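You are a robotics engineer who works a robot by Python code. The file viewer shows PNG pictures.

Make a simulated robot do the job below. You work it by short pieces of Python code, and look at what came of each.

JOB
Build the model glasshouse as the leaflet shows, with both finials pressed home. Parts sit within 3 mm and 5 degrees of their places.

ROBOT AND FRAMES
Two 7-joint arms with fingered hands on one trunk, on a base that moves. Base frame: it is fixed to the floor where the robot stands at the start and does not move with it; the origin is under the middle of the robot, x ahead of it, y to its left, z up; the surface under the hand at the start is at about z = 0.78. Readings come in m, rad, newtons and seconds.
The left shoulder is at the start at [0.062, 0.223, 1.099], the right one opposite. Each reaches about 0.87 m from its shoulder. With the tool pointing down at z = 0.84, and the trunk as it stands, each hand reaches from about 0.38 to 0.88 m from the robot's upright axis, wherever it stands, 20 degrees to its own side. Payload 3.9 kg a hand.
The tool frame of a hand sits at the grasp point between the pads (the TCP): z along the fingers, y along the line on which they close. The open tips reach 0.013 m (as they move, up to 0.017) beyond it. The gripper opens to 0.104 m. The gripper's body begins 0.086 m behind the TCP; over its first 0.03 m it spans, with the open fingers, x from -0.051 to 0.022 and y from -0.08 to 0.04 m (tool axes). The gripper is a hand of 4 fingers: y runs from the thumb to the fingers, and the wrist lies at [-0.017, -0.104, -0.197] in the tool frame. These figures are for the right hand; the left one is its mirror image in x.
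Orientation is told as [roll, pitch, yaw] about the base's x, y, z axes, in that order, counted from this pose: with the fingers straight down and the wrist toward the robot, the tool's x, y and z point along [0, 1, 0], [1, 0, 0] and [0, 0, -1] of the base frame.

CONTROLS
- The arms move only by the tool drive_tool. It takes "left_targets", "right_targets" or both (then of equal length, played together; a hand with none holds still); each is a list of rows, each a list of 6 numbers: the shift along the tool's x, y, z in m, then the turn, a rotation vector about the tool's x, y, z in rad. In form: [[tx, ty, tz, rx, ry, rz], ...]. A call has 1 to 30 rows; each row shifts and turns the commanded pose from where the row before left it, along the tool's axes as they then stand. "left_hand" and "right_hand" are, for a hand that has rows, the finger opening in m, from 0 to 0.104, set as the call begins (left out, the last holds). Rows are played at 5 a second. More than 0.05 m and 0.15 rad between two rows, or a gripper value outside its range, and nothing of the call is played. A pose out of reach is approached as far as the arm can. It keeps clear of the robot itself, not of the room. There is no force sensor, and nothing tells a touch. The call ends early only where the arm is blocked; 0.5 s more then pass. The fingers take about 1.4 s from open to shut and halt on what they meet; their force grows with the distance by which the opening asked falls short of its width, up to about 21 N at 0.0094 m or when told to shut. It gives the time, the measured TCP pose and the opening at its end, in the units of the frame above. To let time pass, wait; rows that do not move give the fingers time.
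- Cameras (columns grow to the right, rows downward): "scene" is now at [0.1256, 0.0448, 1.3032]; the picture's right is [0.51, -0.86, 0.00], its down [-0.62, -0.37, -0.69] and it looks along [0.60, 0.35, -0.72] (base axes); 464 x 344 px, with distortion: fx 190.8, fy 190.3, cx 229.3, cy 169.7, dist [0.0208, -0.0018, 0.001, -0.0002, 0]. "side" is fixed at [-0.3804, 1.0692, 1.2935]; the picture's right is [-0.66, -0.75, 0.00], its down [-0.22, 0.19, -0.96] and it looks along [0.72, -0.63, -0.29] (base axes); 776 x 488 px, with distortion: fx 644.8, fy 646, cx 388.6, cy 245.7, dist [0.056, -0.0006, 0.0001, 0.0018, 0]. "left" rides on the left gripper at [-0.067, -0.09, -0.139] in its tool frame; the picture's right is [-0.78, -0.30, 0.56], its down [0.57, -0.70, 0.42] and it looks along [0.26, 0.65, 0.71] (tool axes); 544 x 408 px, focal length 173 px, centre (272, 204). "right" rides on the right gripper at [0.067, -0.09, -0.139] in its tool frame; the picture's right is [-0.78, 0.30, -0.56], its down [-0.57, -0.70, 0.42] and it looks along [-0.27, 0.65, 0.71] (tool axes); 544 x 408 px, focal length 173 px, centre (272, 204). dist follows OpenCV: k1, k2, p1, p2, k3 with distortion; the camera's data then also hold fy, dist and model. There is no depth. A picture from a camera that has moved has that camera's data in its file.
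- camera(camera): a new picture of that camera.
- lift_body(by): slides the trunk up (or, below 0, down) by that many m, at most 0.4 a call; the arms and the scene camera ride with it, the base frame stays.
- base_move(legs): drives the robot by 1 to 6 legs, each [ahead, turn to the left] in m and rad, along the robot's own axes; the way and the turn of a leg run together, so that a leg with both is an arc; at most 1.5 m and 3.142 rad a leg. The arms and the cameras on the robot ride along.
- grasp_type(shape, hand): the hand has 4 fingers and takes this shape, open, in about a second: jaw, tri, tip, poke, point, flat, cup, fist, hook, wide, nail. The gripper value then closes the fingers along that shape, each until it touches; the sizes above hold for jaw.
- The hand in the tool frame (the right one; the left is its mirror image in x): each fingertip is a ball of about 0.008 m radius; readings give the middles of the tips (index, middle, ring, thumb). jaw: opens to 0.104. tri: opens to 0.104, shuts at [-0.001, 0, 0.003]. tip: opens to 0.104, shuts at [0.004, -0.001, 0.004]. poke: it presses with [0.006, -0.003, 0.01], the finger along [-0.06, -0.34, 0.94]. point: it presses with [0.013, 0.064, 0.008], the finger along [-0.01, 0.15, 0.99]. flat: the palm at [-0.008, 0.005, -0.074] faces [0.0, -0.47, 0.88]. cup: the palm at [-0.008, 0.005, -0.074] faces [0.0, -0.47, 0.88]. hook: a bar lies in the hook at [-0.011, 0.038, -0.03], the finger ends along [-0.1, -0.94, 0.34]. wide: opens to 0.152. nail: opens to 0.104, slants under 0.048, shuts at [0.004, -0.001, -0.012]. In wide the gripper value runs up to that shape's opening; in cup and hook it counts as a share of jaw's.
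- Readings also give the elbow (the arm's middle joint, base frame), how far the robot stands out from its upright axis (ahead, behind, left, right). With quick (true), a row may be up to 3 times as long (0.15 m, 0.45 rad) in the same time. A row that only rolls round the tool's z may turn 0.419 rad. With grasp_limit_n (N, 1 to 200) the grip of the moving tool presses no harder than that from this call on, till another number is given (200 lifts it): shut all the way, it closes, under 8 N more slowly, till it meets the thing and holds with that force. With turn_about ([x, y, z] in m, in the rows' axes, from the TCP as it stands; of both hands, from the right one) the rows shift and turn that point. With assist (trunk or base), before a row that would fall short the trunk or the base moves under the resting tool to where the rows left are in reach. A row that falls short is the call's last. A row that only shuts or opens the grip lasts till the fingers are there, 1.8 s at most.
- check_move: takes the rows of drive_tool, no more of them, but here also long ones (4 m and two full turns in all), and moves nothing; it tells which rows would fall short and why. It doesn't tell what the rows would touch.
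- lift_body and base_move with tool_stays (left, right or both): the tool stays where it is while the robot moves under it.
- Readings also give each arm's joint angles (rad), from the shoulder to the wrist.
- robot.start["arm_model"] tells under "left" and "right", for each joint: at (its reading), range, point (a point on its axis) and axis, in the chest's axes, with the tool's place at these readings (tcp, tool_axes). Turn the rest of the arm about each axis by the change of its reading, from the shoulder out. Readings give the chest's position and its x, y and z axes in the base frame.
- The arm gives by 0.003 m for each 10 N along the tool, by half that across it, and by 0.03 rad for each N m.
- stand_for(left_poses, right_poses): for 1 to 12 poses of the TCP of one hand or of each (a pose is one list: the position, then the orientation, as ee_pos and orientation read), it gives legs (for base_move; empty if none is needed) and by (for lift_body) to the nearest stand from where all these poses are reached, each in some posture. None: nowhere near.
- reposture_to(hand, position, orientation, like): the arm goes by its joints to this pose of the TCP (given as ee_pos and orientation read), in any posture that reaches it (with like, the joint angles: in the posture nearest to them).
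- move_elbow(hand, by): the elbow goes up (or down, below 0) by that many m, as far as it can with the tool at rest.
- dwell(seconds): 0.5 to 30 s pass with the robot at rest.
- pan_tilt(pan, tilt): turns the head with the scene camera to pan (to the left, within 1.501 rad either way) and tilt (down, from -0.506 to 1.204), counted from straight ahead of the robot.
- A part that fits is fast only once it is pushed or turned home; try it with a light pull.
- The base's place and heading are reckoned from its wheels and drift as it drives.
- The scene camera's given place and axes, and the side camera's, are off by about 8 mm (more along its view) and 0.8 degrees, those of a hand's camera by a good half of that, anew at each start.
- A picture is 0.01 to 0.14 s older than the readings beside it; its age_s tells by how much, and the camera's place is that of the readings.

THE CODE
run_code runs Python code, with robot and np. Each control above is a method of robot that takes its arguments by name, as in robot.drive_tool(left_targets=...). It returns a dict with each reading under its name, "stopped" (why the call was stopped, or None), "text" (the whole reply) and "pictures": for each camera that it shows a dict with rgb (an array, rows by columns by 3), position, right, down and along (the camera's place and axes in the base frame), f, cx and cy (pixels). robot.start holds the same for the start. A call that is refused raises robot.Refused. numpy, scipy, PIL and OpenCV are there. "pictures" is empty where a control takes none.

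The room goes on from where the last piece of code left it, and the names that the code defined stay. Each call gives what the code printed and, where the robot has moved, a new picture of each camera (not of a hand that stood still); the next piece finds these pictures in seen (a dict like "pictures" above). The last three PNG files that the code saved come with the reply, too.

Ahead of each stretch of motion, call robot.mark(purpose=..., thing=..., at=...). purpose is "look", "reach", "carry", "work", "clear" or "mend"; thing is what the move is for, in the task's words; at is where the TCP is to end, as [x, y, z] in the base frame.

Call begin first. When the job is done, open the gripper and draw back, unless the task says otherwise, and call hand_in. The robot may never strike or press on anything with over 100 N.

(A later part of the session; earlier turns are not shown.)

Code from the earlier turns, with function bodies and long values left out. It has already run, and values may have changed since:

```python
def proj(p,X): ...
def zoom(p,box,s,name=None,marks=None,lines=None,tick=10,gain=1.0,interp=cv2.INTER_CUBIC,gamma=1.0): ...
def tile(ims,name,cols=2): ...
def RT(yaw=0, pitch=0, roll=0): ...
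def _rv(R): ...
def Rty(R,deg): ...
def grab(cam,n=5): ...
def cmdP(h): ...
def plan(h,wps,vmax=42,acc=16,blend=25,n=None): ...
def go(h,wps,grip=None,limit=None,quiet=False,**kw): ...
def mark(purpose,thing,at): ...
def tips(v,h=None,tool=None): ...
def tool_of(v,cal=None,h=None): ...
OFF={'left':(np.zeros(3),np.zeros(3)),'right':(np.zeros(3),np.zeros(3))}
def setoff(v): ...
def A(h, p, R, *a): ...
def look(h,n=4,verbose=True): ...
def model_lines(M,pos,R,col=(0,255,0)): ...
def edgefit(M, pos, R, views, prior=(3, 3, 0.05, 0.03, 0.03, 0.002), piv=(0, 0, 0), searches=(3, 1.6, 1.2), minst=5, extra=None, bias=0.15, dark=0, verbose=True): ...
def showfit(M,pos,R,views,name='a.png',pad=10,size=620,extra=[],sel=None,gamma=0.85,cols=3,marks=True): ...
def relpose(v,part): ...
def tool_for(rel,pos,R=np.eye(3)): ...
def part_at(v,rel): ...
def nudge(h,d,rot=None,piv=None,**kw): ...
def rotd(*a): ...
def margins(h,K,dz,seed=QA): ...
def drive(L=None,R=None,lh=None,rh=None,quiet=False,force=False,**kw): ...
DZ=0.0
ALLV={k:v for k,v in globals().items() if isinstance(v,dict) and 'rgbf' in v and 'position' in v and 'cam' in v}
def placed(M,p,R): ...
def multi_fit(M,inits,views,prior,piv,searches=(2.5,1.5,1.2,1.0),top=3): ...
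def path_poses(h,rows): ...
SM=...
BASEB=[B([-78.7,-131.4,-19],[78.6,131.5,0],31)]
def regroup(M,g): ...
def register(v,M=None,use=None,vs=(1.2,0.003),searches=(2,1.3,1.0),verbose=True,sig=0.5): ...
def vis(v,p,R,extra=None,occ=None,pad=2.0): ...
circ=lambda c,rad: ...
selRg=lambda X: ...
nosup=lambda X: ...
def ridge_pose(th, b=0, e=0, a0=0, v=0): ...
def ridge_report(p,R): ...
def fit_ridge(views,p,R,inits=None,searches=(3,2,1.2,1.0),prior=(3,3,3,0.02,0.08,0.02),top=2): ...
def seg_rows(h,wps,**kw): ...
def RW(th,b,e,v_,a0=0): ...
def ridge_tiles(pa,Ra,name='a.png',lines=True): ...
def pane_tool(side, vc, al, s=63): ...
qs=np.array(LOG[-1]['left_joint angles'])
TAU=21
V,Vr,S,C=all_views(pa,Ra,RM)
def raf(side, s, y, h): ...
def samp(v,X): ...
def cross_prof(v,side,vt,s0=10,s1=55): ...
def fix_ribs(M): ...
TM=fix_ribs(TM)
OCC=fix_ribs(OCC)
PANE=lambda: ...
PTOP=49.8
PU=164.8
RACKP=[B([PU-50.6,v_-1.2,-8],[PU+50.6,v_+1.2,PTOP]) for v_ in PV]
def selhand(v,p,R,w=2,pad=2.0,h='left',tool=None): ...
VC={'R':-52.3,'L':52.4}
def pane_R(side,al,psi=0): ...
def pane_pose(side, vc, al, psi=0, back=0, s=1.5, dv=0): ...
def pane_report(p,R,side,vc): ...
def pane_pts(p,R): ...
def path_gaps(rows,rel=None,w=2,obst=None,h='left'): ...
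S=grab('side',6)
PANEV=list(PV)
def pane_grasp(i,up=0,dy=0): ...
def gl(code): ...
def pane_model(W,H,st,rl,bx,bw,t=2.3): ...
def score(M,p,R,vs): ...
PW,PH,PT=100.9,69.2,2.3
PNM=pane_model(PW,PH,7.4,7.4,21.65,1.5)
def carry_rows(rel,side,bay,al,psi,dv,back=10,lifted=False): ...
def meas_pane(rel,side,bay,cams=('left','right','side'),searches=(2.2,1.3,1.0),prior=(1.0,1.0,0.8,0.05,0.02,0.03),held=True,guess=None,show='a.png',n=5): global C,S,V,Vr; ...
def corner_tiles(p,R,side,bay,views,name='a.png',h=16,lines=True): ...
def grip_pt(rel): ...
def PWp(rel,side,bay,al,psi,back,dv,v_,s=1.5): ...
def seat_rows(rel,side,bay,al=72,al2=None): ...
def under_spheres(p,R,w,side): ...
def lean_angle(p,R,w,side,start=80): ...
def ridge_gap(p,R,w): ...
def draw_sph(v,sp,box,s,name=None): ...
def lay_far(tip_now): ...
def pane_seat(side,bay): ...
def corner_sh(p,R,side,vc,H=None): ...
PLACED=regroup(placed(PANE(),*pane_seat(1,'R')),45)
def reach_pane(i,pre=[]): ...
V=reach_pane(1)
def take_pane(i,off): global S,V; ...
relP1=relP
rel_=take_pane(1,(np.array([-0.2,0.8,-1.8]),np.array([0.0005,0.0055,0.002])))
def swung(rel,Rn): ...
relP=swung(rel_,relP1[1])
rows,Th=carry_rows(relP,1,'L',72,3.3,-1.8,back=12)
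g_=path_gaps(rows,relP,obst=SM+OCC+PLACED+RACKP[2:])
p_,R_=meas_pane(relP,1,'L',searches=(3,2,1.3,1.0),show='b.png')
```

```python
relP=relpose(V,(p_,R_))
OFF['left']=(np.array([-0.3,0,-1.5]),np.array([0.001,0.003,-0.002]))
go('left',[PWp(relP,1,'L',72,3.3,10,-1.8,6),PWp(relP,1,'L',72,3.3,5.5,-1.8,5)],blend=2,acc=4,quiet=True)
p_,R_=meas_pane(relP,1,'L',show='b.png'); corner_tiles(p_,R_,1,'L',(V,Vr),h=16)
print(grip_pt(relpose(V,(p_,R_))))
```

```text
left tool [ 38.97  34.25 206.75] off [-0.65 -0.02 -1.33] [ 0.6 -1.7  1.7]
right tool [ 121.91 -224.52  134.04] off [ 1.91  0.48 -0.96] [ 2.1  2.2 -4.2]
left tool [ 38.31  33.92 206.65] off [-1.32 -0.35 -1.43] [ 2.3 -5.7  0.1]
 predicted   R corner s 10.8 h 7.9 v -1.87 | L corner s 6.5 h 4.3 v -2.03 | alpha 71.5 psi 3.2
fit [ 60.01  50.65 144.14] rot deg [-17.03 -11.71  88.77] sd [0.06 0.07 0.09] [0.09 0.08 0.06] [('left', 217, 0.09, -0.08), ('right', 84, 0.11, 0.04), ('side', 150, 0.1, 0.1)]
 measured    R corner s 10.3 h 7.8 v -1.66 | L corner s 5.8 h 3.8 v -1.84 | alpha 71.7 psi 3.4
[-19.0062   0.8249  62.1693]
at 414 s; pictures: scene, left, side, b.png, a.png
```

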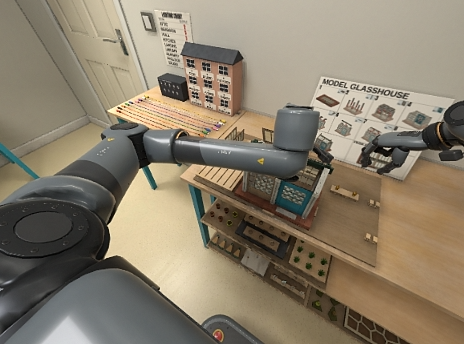

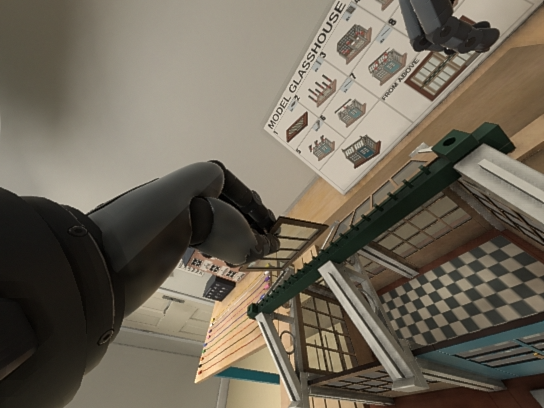

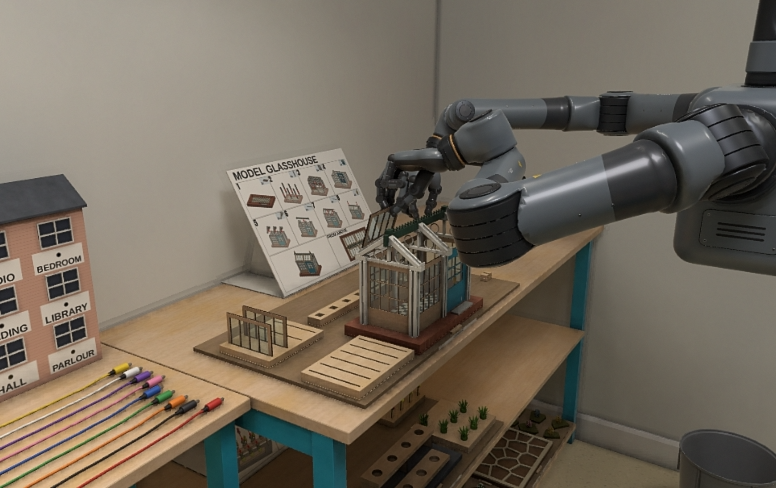

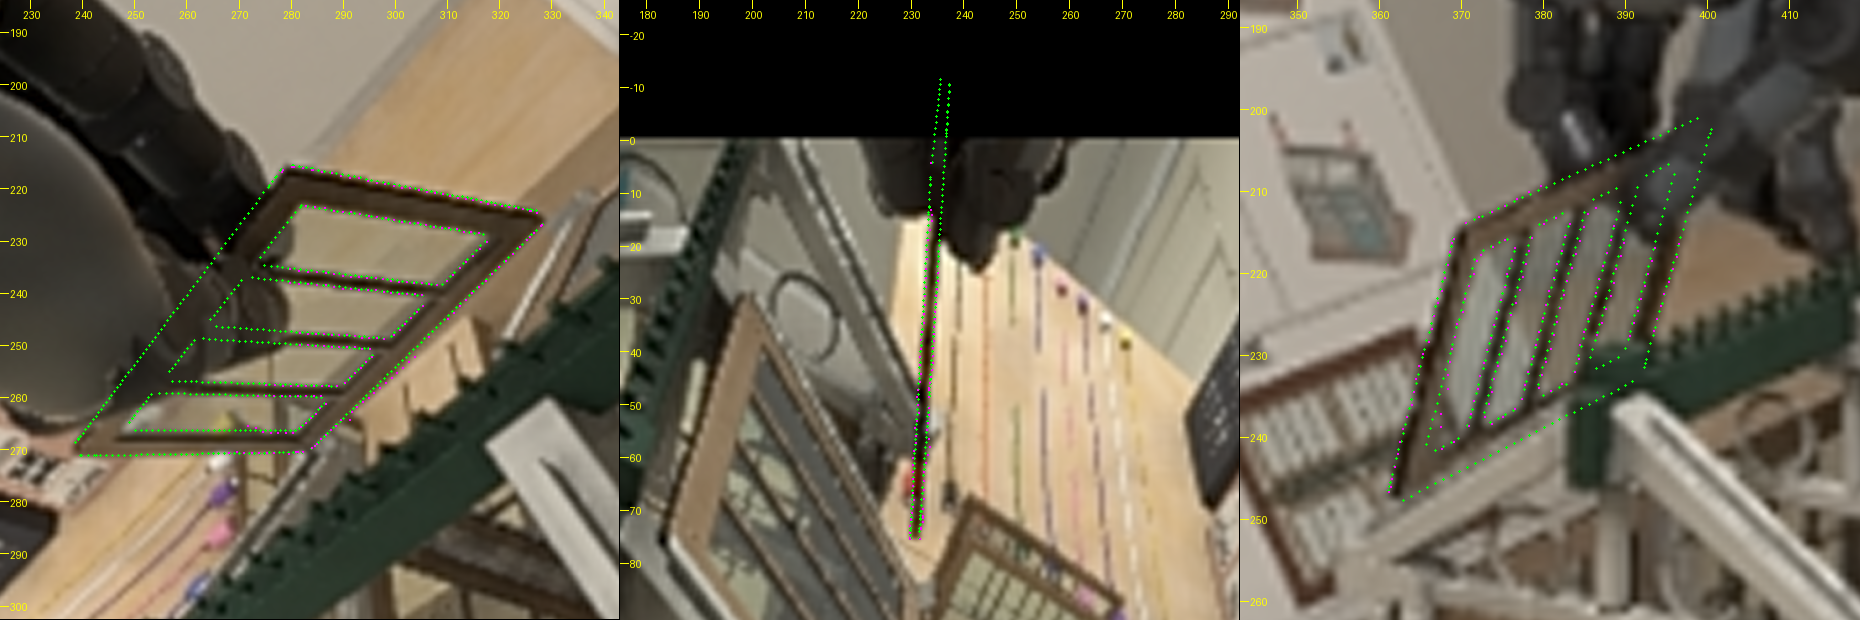

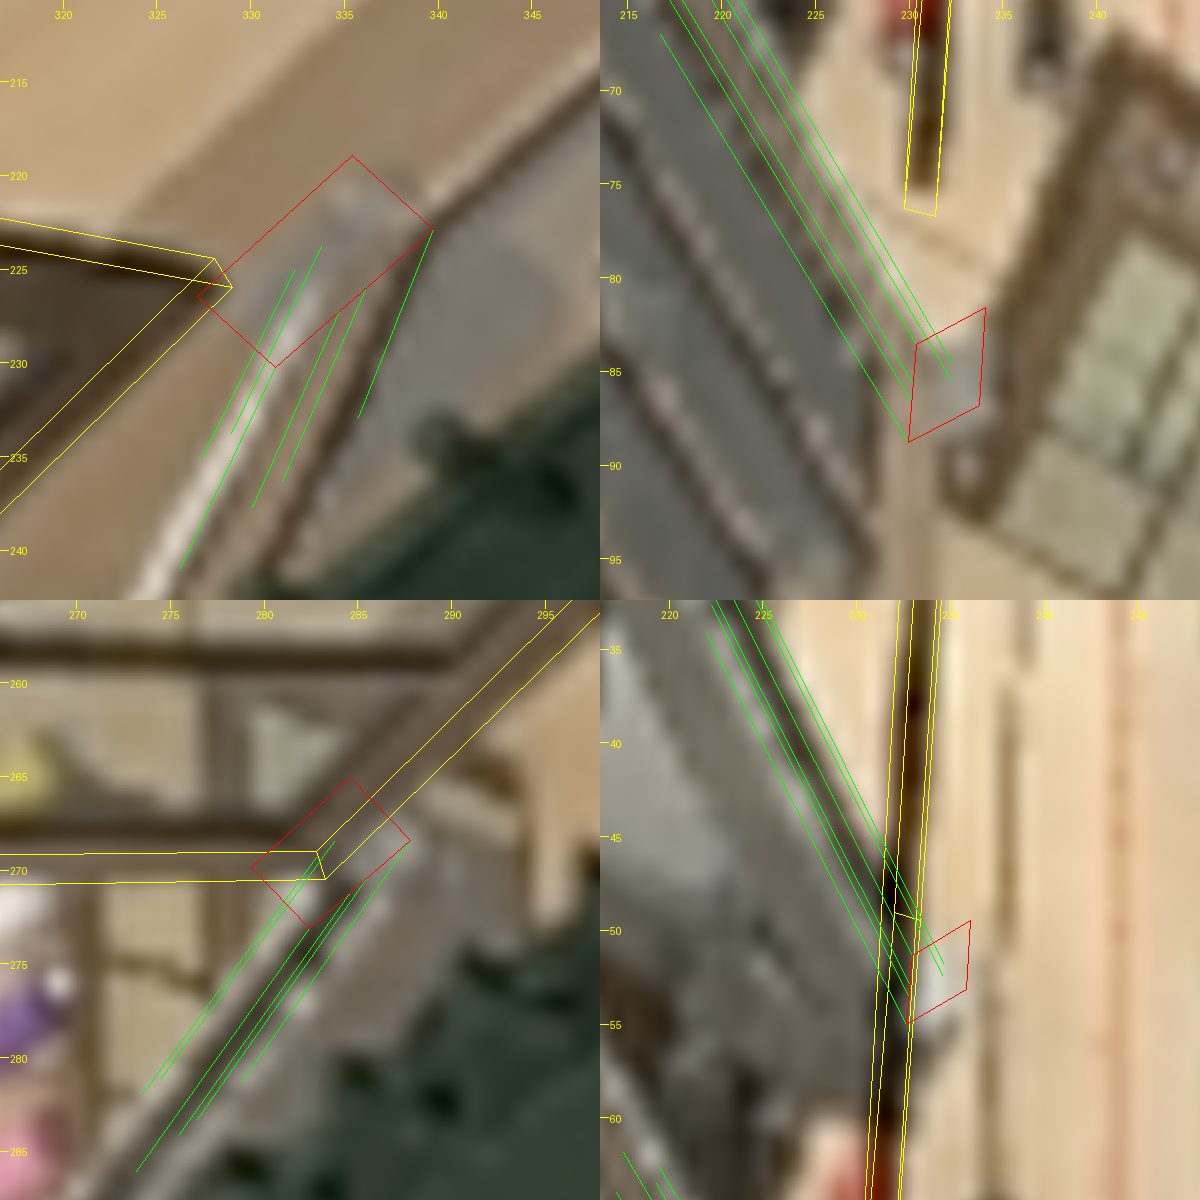

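```python
relP=relpose(V,(p_,R_))
def seat_rows(rel,side,bay,al=72,al2=None,sh=-1.1,sg=None):
    sg=sg or (-1 if bay=='R' else 1)
    wps=[PWp(rel,side,bay,al,3.3*sg,0.7+sh,-1.8*sg,5,s=2.0),PWp(rel,side,bay,al,3.3*sg,0.5+sh,1.3*sg,3,s=2.0),PWp(rel,side,bay,al2 or al,0.01*sg,-0.6+sh,1.0*sg,6,s=1.8)]
    return seg_rows('left',wps,acc=3),wps
OFF['left']=(np.array([-0.9,-0.2,-1.5]),np.array([0.002,-0.002,0.]))
rows,wps=seat_rows(relP,1,'L'); print(len(rows),[np.round(w[0],1) for w in wps]); print(path_gaps(rows))
drive(L=rows)
p_,R_=meas_pane(relP,1,'L',show='b.png'); corner_tiles(p_,R_,1,'L',(V,Vr),h=16)
print(grip_pt(relpose(V,(p_,R_))))
```

```text
11 [array([ 41.1,  34. , 203.2]), array([ 41.1,  37.1, 203. ]), array([ 42.9,  33. , 198.1])]
[(24, 0, 174), (22, 0, 174), (21, 0, 174), (21, 0, 175), (21, 0, 176), (21, 0, 177), (21, 0, 176), (20, 0, 173), (18, 0, 170), (18, 0, 168), (17, 0, 167)]
t 416.6 stopped None chest z 1.1605
  left cmd [ 42.9  33.  198.1] read-cmd [-1.2  0.7 -0.7] mrad [-2.  2.  3.] grip 0.0 q [ 0.97  0.88 -1.07  2.08  0.18 -1.7   1.13]
  right cmd [ 120. -225.  135.] read-cmd [ 1.6 -1.6 -1.5] mrad [ 2.  4. -3.] grip 0.0222 q [ 1.3   0.88 -1.16  1.32  1.84 -1.   -0.55]
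left tool [ 41.51  33.31 197.77] off [-1.36  0.32 -0.29] [-1.8  1.9  3.4]
right tool [ 122.03 -224.56  134.12] off [ 2.03  0.44 -0.88] [ 1.9  2.2 -3.8]
left tool [ 40.83  33.34 197.63] off [-2.04  0.35 -0.44] [-1.9 -2.4  1. ]
 predicted   R corner s 2.0 h 0.2 v +1.33 | L corner s 1.9 h -0.1 v +1.33 | alpha 72.0 psi 0.2
fit [ 61.51  54.87 135.86] rot deg [-13.31 -14.58  89.33] sd [0.06 0.07 0.11] [0.11 0.09 0.06] [('left', 205, 0.14, -0.07), ('right', 81, 0.14, 0.03), ('side', 134, 0.11, 0.09)]
 measured    R corner s 1.7 h -0.7 v +2.47 | L corner s 2.8 h 0.2 v +2.46 | alpha 72.2 psi -0.8
[-19.0387   0.6685  62.5068]
at 417 s; pictures: scene, left, side, b.png, a.png
```

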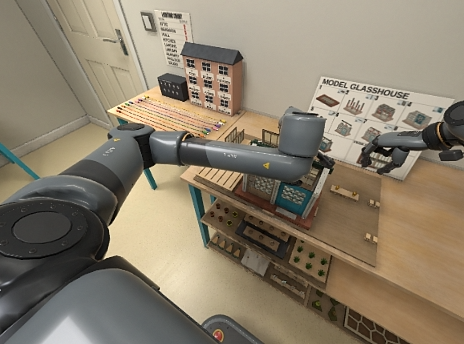

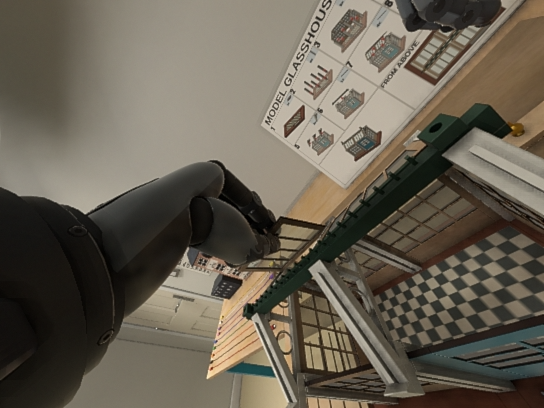

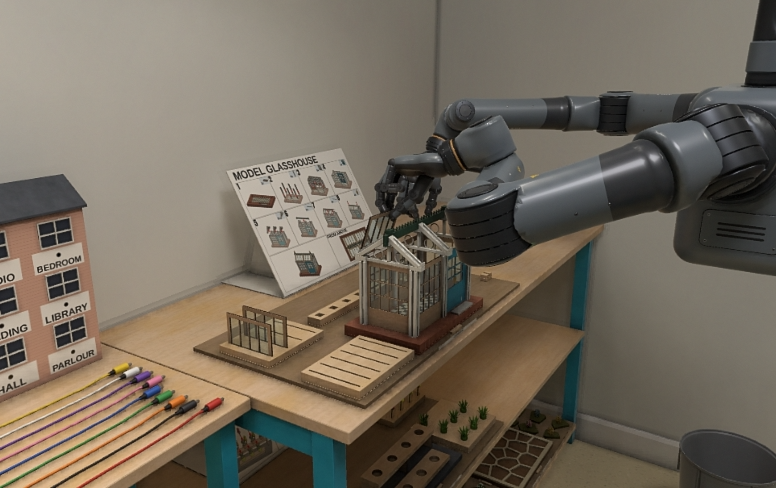

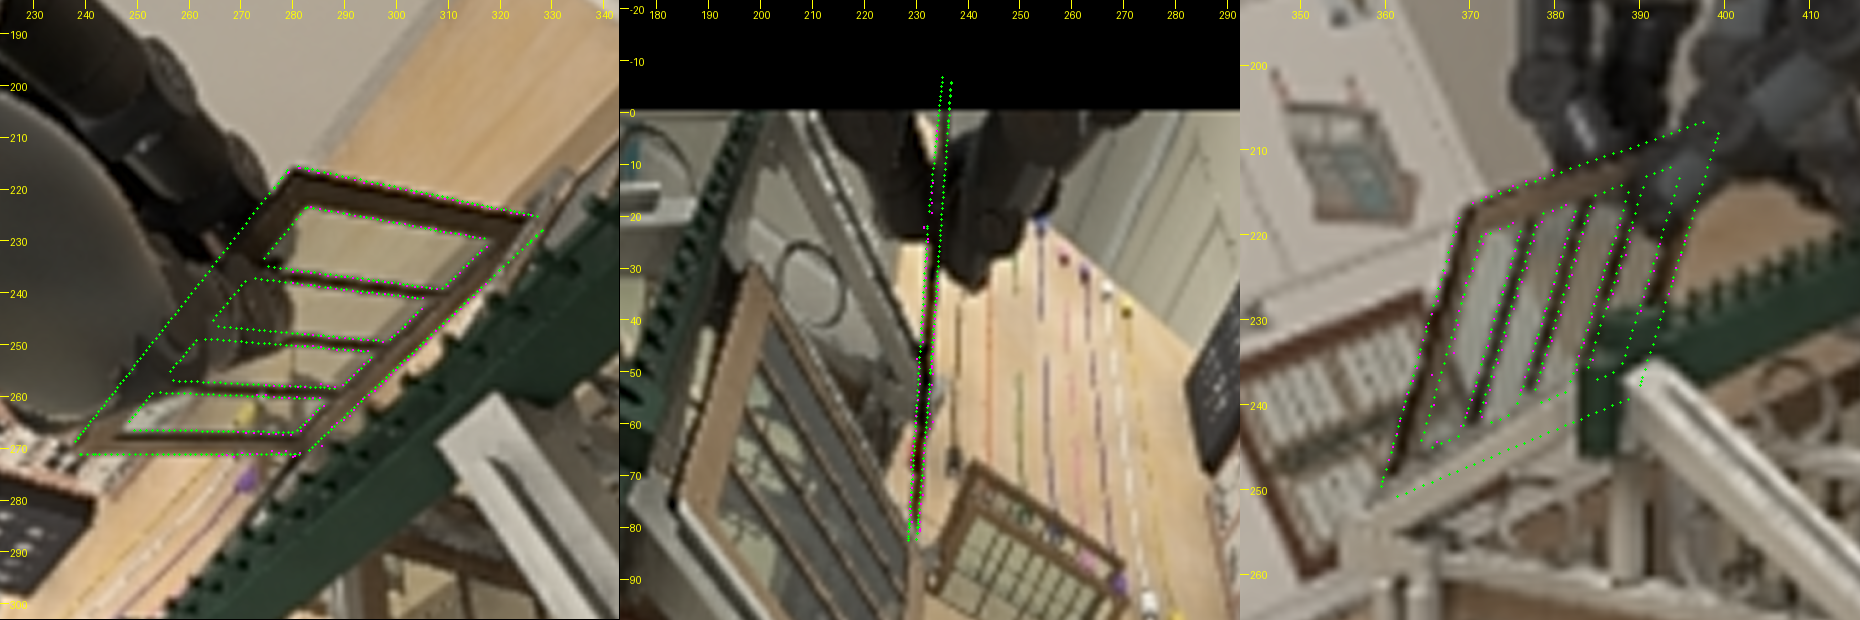

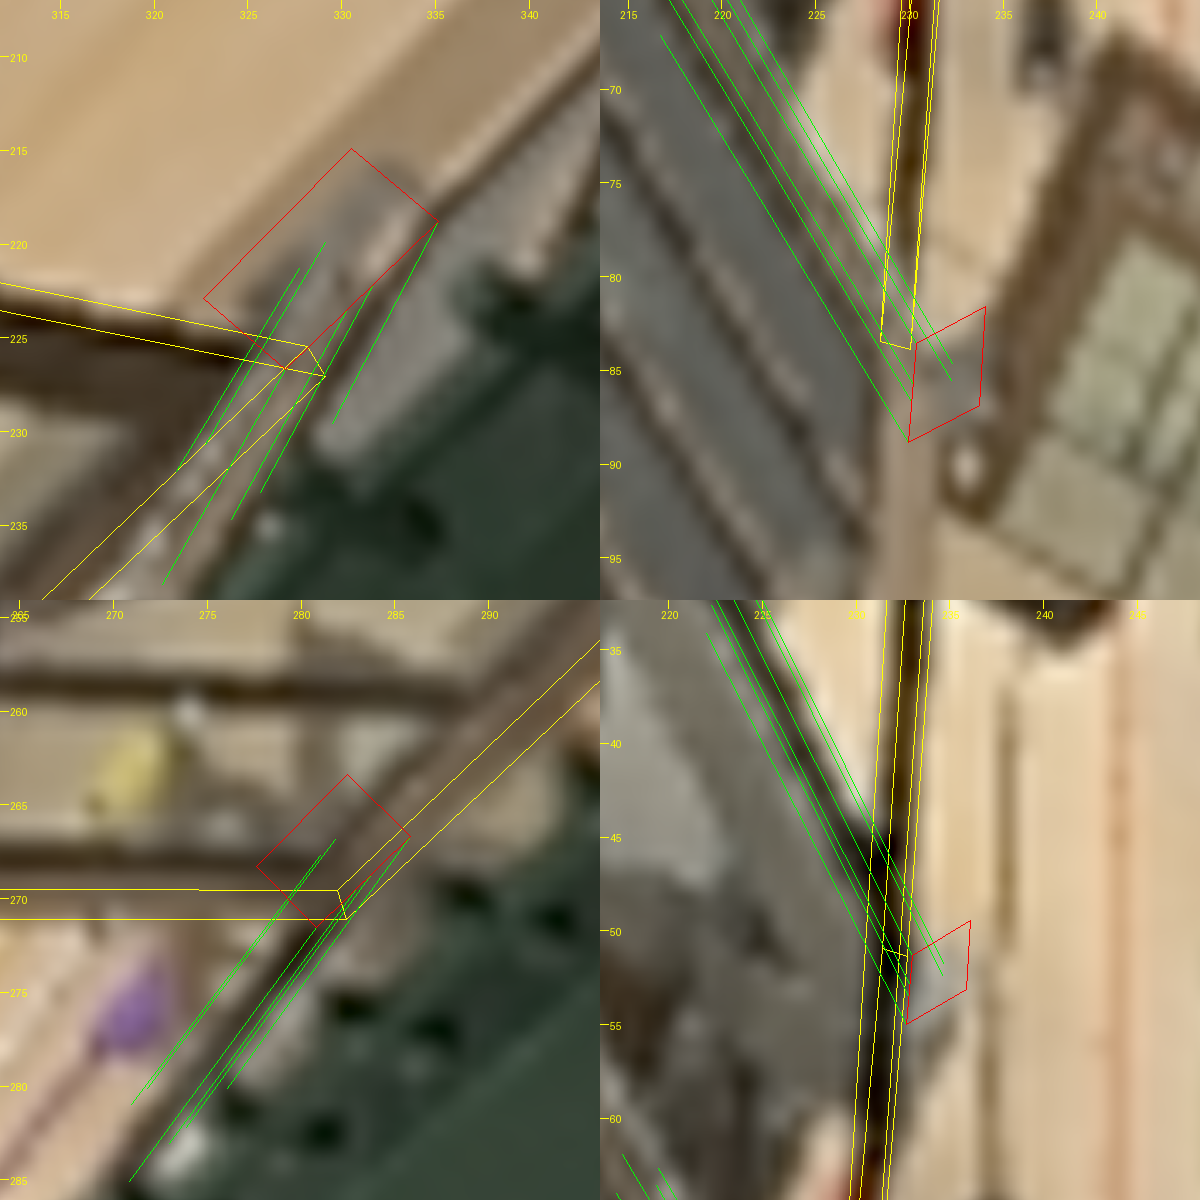

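```python
def truss_state(views,extra=[],show=None):
    out=[]
    for g,vt in ((42,104.8),(40,0),(43,-104.6)):
        mine=[b for b in OCC if abs(b[0][1]-vt)<5 and b[3]!=44]; oth=[b for b in OCC if not(abs(b[0][1]-vt)<5 and b[3]!=44)]+SM+PLACED+extra
        p0=np.array([0,vt,123.2]); vs=[(v,vis(v,p0,np.eye(3),occ=oth),{'left':1,'right':1,'side':0.8,'scene':0.5}[v['cam']]) for v in views]
        sc,p,R=multi_fit(TM,[(p0+[0,d_,0],np.eye(3)) for d_ in(-1.5,0,1.5)],vs,(1.5,2,0.3,0.02,0.004,0.02),(0,0,15),searches=(1.5,1.0),top=1)[0]
        print('truss %g'%vt,'near eave',np.round(p+R@[-63,0,11]-p0-[-63,0,11],1),'apex',np.round(p+R@[0,0,50]-p0-[0,0,50],1),'far eave',np.round(p+R@[63,0,11]-p0-[63,0,11],1),round(sc)); out.append((p,R))
    return out
ts=truss_state((V,Vr,S),regroup(placed(PANE(),p_,R_),41))
tile([zoom(v,(350,195,440,285),9,gamma=0.8,lines=model_lines([b for b in OCC if b[0][1]>100 and b[3]!=44][:6],np.zeros(3),np.eye(3)) if False else None) for v in (S,ALLV['SG6'])],'a.png')
```

```text
truss 104.8 near eave [-0.2  0.3  0.1] apex [-0.1 -1.1 -0. ] far eave [-0.2  1.8  0. ] 255
truss 0 near eave [ 0.2 -0.4 -0. ] apex [0.2 0.4 0. ] far eave [0.2 1.8 0. ] 260
truss -104.6 near eave [-0.3 -1.8  1. ] apex [ 0.2 -1.3  0.2] far eave [-0.3 -0.7 -0.5] 205
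at 417 s; pictures: a.png
```

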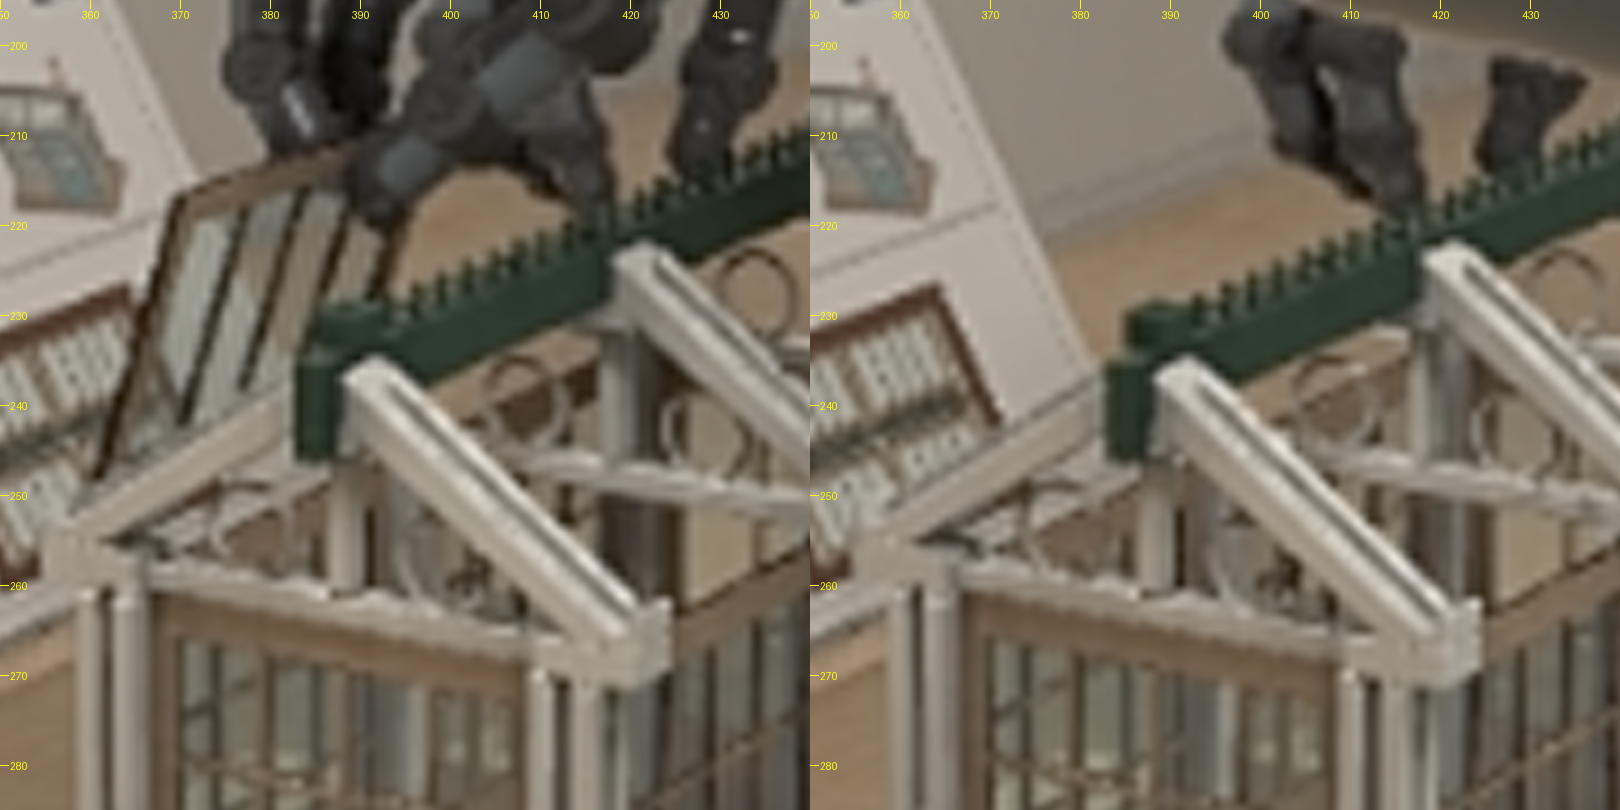

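```python
nudge('left',(1.0,-1.7,-0.2),quiet=True,vmax=2)
V=look('left',4,verbose=False); register(V,SM+BASEB+OCC+PLACED+regroup(placed(PANE(),p_,R_),41),verbose=False); setoff(V)
pt_,Rt_=tool_of(V)
p0,R0_=part_at(V,relpose(V,(p_,R_)) if False else relP)
vs=[(V,(lambda X,f=selhand(V,p0,R0_),g=vis(V,p0,R0_,occ=SM+OCC):f(X)&g(X)),1)]
pa,Ra=edgefit(PNM,p0,R0_,vs,prior=(0.7,0.7,0.7,0.05,0.02,0.03),piv=(-19,0,62),searches=(2,1.3,1.0)); pane_report(pa,Ra,1,VC['L'])
t0=under_spheres(pt_,Rt_,14,1)[0][0]; print(t0)
rows=lay_far(t0); off_=pt_-cmdP('left')[0]
print([(float(lean_angle(a+off_,b,14,1)),float(round(ridge_gap(a+off_,b,14),1))) for a,b in path_poses('left',rows)])
```

```text
left tool [ 42.38  31.17 197.25] off [-1.48 -0.13 -0.61] [-2.7  2.9  2.8]
left tool [ 41.67  31.29 196.94] off [-2.2  -0.   -0.92] [-2.9 -1.8  0.4]
fit [ 62.34  52.87 135.25] rot deg [-13.25 -14.75  89.24] sd [0.35 0.28 0.26] [0.11 0.14 0.12] [('left', 204, 0.1, -0.06)]
   R corner s 0.6 h -0.9 v +0.48 | L corner s 1.8 h 0.3 v +0.47 | alpha 72.2 psi -0.9
[ 28.1643  32.7447 188.8901]
[(62.75, 12.4), (61.0, 11.2), (58.0, 9.8), (55.25, 7.7), (53.25, 6.5), (51.25, 6.1), (33.5, 4.7), (33.5, 6.1), (33.5, 10.9), (33.5, 20.6), (33.5, 32.3), (33.5, 39.5), (33.5, 41.9)]
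at 417 s; pictures: scene, side
```

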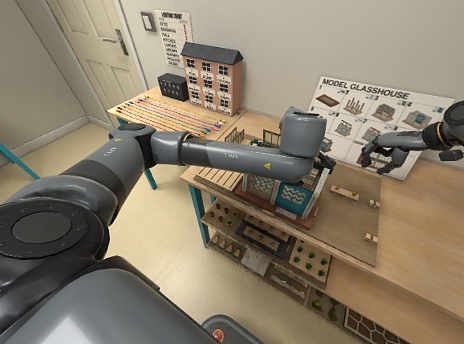

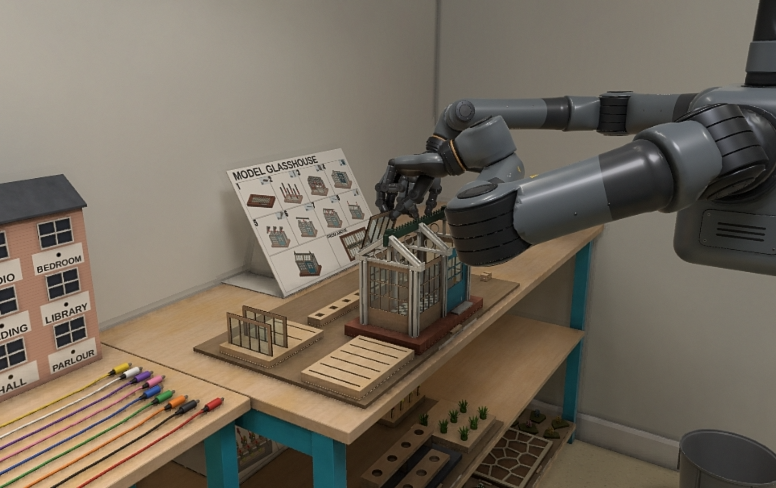

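```python
mark('clear','roof pane',path_poses('left',rows)[-1][0])
drive(L=rows,lh=14,quiet=True)
p_,R_=meas_pane(relP,1,'L',guess=pane_seat(1,'L'),held=False,cams=('left','right','scene'),prior=(1.5,1.5,1.5,0.03,0.03,0.03),show='b.png')
print(corner_sh(p_,R_,1,VC['L']))
def pane_zoom(side,bay,views,name='a.png',size=900,lines=False):
    ps,Rs=pane_seat(side,bay); ims=[]
    for v in views:
        q=proj(v,pane_pts(ps,Rs)); c=(q.min(0)+q.max(0))/2; hw=np.ptp(q,axis=0).max()/2+12
        ims.append(zoom(v,(c[0]-hw,c[1]-hw,c[0]+hw,c[1]+hw),size/2/hw,gamma=0.8,lines=model_lines(PANE(),ps,Rs,(255,255,0)) if lines else None))
    tile(ims,name,len(ims))
pane_zoom(1,'L',(V,Vr))
```

```text
left tool [ 30.02  31.25 240.62] off [-1.68 -0.04 -0.35] [-1.8  3.6  3. ]
right tool [ 121.94 -224.63  134.29] off [ 1.94  0.37 -0.71] [ 1.7  2.3 -4.4]
left tool [ 29.69  31.86 239.9 ] off [-2.01  0.57 -1.07] [-3.9  0.7 -0.4]
 predicted   R corner s 0.2 h 1.2 v +0.00 | L corner s 0.2 h 1.2 v -0.00 | alpha 33.5 psi 0.0
fit [ 64.7   50.18 135.51] rot deg [-46.07 -41.47  81.02] sd [0.1  0.37 0.14] [0.12 0.11 0.16] [('left', 158, 0.32, -0.08), ('right', 195, 0.21, -0.12), ('scene', 0, 0, 0.0)]
 measured    R corner s 2.0 h 1.6 v -2.15 | L corner s -3.2 h 0.8 v -2.29 | alpha 33.7 psi 3.0
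bR(s2.0 h1.6 v-2.2) bL(s-3.2 h0.8 v-2.3) tR(s71.1 h1.9 v+1.4) tL(s65.9 h1.0 v+1.3)
at 421 s; pictures: scene, left, side, b.png, a.png
```

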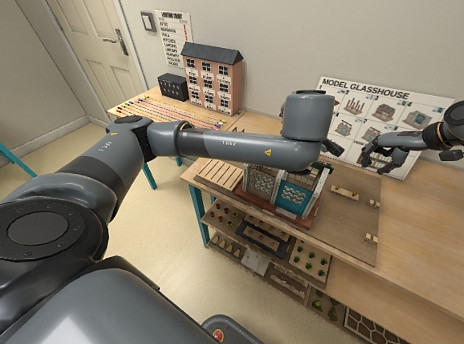

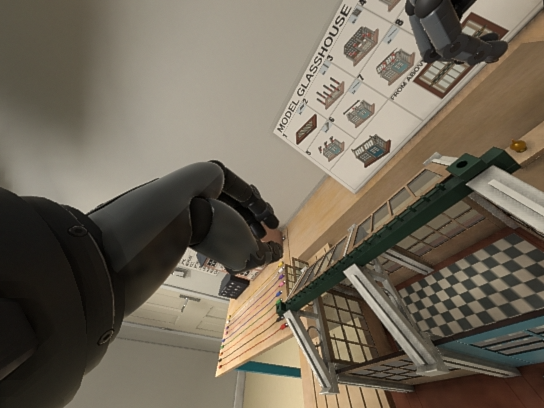

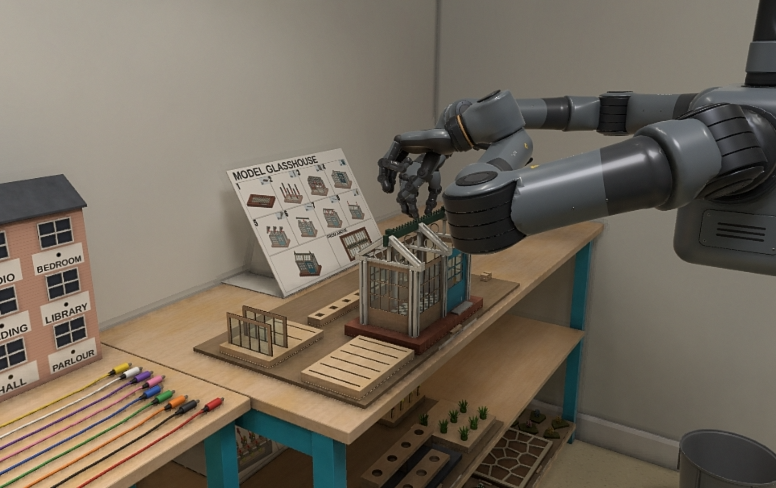

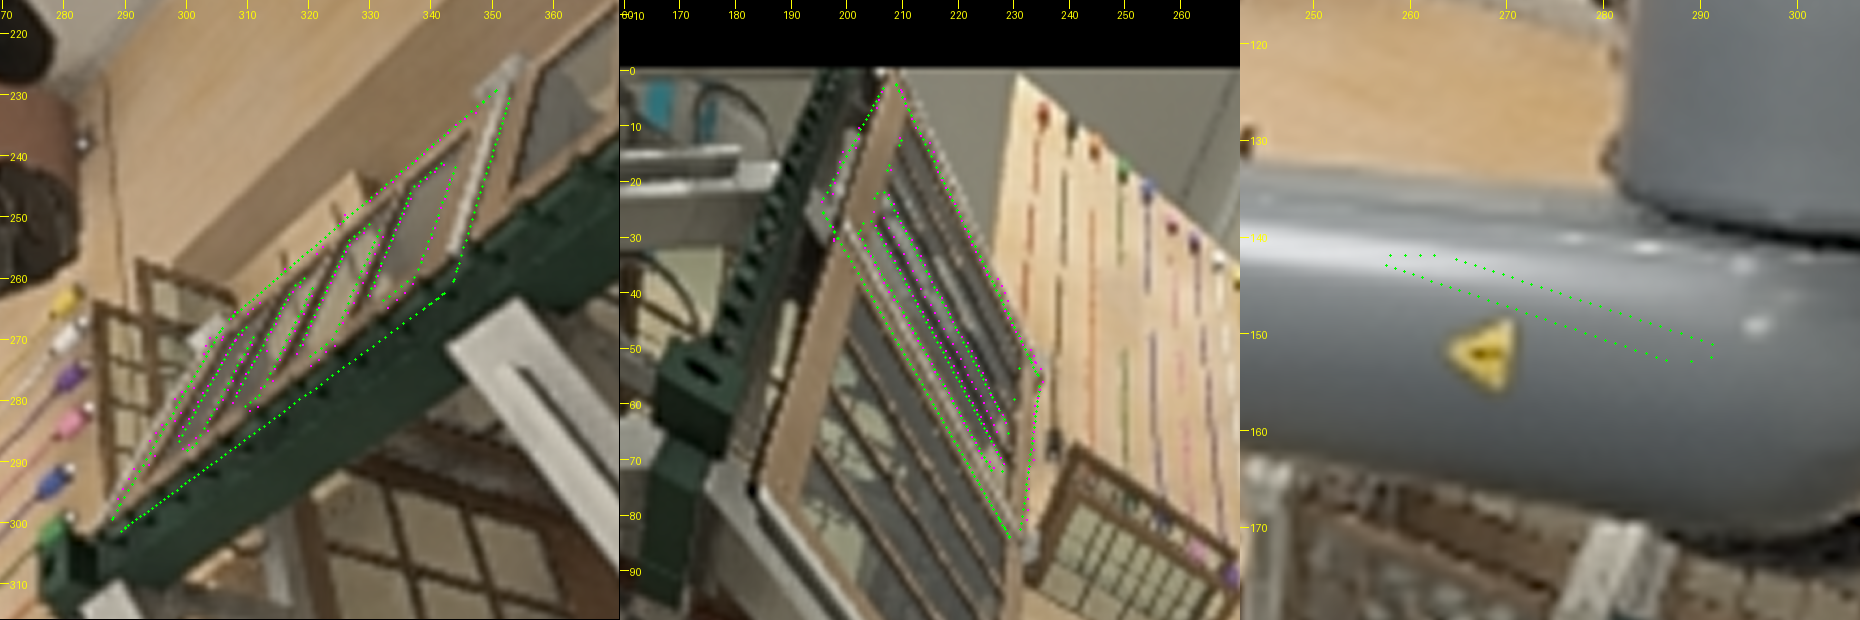

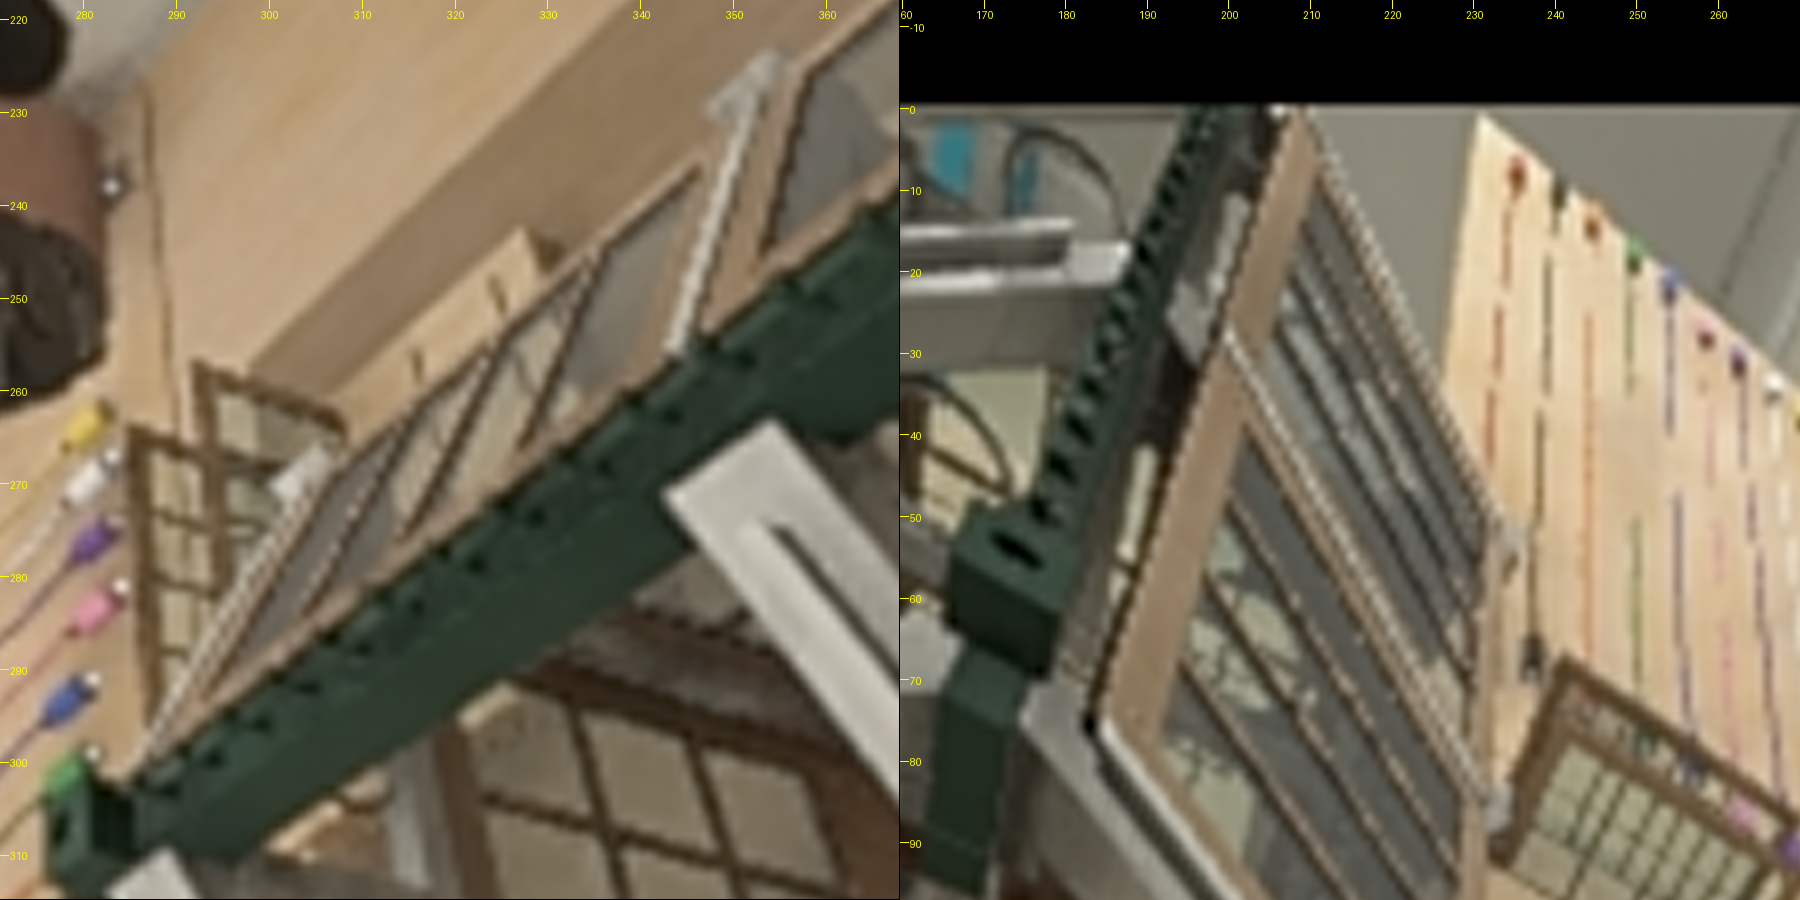

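```python
ALLV['VP6']=V; ALLV['VR23']=Vr
PLACED=regroup(placed(PANE(),*pane_seat(1,'R'))+placed(PANE(),*pane_seat(1,'L')),45)
relN=swung((np.array([0.3,0,3.3])-relP1[1]@np.array([-24,1,61.5]),relP1[1]),relP1[1])
for bay,psi in (('R',0),('L',0)):
    pt0,Rt0=tool_for(relN,*pane_pose(-1,VC[bay],74,0,-1.5)); print(np.round(pt0,1),np.round(Rt0[:,2],2),np.round(np.degrees(np.arctan2(-Rt0[0,2],-Rt0[2,2])),1),ridge_gap(pt0,Rt0,-3),margins('left',{'a':(pt0,Rt0)},DZ,qs)[0])
pt0,Rt0=tool_for(relN,*pane_pose(-1,VC['R'],74,0,-1.5))
print([np.round(c,1) for c,_ in under_spheres(pt0,Rt0,12,-1)[::4]],lean_angle(pt0,Rt0,12,-1),ridge_gap(pt0,Rt0,12))
def near_pose(Rt0,pt0,w,u_,z_,dp):
    R=rotd(0,-dp,0)@Rt0; c=under_spheres(np.zeros(3),R,w,-1)[0][0]; c0=under_spheres(pt0,Rt0,w,-1)[0][0]
    return np.array([u_,c0[1],z_])-c,R
for dp in (0,10,18,26):
    print('dp',dp,'margin',np.round(margins('left',{b_:(near_pose(Rt0,pt0,12,-12,190,dp)[0]+[0,d_,0],near_pose(Rt0,pt0,12,-12,190,dp)[1]) for b_,d_ in(('R',0),('L',100))},DZ,qs)[0],2))
    for z_ in (187,190,193,196):
        print('  z',z_,[(u_,float(lean_angle(*near_pose(Rt0,pt0,12,u_,z_,dp),12,-1)),float(round(ridge_gap(*near_pose(Rt0,pt0,12,u_,z_,dp),12),1))) for u_ in (-28,-22,-18,-15,-13,-11,-9)])
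```

```text
[-46.6 -77.8 197.3] [-0.19  0.36 -0.91] 11.8 13.379157732864172 [0.5063]
[-46.6  26.9 197.3] [-0.19  0.36 -0.91] 11.8 16.122340319760525 [0.3173]
[array([-34.2, -85.5, 187.8]), array([-31.8, -66.9, 194.6])] 67.75 9.142948871349159
dp 0 margin [0.59 0.41]
  z 187 [(-28, 62.75, 5.6), (-22, 58.0, 4.7), (-18, 54.25, 3.4), (-15, 52.25, 1.2), (-13, 50.75, -0.0), (-11, 49.0, -0.9), (-9, 46.75, -1.2)]
  z 190 [(-28, 63.5, 8.2), (-22, 58.5, 7.5), (-18, 55.75, 5.4), (-15, 53.25, 3.6), (-13, 51.25, 2.6), (-11, 48.25, 2.0), (-9, 33.5, 1.8)]
  z 193 [(-28, 64.25, 10.9), (-22, 59.75, 10.3), (-18, 56.25, 7.8), (-15, 52.75, 6.2), (-13, 33.5, 5.4), (-11, 33.5, 4.9), (-9, 33.5, 4.3)]
  z 196 [(-28, 65.25, 13.7), (-22, 60.25, 12.6), (-18, 55.0, 10.3), (-15, 33.5, 8.9), (-13, 33.5, 8.3), (-11, 33.5, 7.8), (-9, 33.5, 6.5)]
dp 10 margin [0.46 0.28]
  z 187 [(-28, 63.75, 9.0), (-22, 59.0, 7.6), (-18, 54.75, 5.1), (-15, 52.25, 2.9), (-13, 50.75, 1.7), (-11, 49.0, 0.7), (-9, 46.75, 0.2)]
  z 190 [(-28, 64.75, 11.7), (-22, 58.5, 10.1), (-18, 55.75, 7.1), (-15, 53.25, 5.3), (-13, 51.25, 4.3), (-11, 48.25, 3.6), (-9, 33.5, 2.6)]
  z 193 [(-28, 64.25, 14.4), (-22, 59.75, 12.0), (-18, 56.25, 9.5), (-15, 52.75, 7.9), (-13, 33.5, 7.1), (-11, 33.5, 5.9), (-9, 33.5, 4.3)]
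  z 196 [(-28, 65.25, 17.2), (-22, 60.25, 14.1), (-18, 55.0, 12.0), (-15, 33.5, 10.6), (-13, 33.5, 9.3), (-11, 33.5, 7.8), (-9, 33.5, 6.5)]
dp 18 margin [0.38 0.2 ]
  z 187 [(-28, 64.5, 11.8), (-22, 60.0, 9.6), (-18, 56.0, 6.5), (-15, 52.25, 4.3), (-13, 50.75, 3.0), (-11, 49.0, 2.0), (-9, 46.75, 1.3)]
  z 190 [(-28, 65.5, 14.4), (-22, 59.75, 11.2), (-18, 55.75, 8.5), (-15, 53.25, 6.6), (-13, 51.25, 5.6), (-11, 48.25, 4.4), (-9, 33.5, 2.6)]
  z 193 [(-28, 65.5, 16.8), (-22, 59.75, 13.1), (-18, 56.25, 10.8), (-15, 52.75, 9.2), (-13, 33.5, 7.6), (-11, 33.5, 5.9), (-9, 33.5, 4.3)]
  z 196 [(-28, 65.25, 18.7), (-22, 60.25, 15.3), (-18, 55.0, 13.3), (-15, 33.5, 10.9), (-13, 33.5, 9.3), (-11, 33.5, 7.8), (-9, 33.5, 6.5)]
dp 26 margin [0.32 0.15]
  z 187 [(-28, 65.25, 14.5), (-22, 60.75, 10.7), (-18, 57.0, 7.8), (-15, 53.25, 5.6), (-13, 50.75, 4.3), (-11, 49.0, 3.2), (-9, 46.75, 1.6)]
  z 190 [(-28, 66.25, 16.5), (-22, 61.0, 12.4), (-18, 55.75, 9.9), (-15, 53.25, 7.9), (-13, 51.25, 6.3), (-11, 48.25, 4.4), (-9, 33.5, 2.6)]
  z 193 [(-28, 66.5, 18.1), (-22, 59.75, 14.3), (-18, 56.25, 12.0), (-15, 52.75, 9.3), (-13, 33.5, 7.6), (-11, 33.5, 5.9), (-9, 33.5, 4.3)]
  z 196 [(-28, 65.25, 19.9), (-22, 60.25, 16.4), (-18, 55.0, 13.4), (-15, 33.5, 10.9), (-13, 33.5, 9.3), (-11, 33.5, 7.8), (-9, 33.5, 6.5)]
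at 421 s; pictures: none, as the robot has not moved
```

```python
V=reach_pane(2)
```

```text
20 [44, 46, 49, 54, 57, 60, 63, 70, 72, 67, 71, 76, 85, 84, 71, 56, 41, 27, 15, 9]
left tool [139.   248.88  61.04] off [-1.4  -0.02 -1.06] [-4.   0.2  2.5]
left tool [139.23 249.01  60.64] off [-1.17  0.11 -1.46] [-3.5  4.3  2.6]
fit [164.45 250.87 -19.68] rot deg [-0.33 -0.03 -0.  ] sd [0.28 0.22 0.27] [0.19 0.11 0.12] [('left', 141, 0.08, -0.1)]
top [164.41 251.27  49.52]
[[132.9 232.8  54.2]
 [151.3 234.2  61.4]
 [147.8 256.6 122.4]
 [140.4 265.7  58. ]]
at 426 s; pictures: scene, left, side, a.png
```

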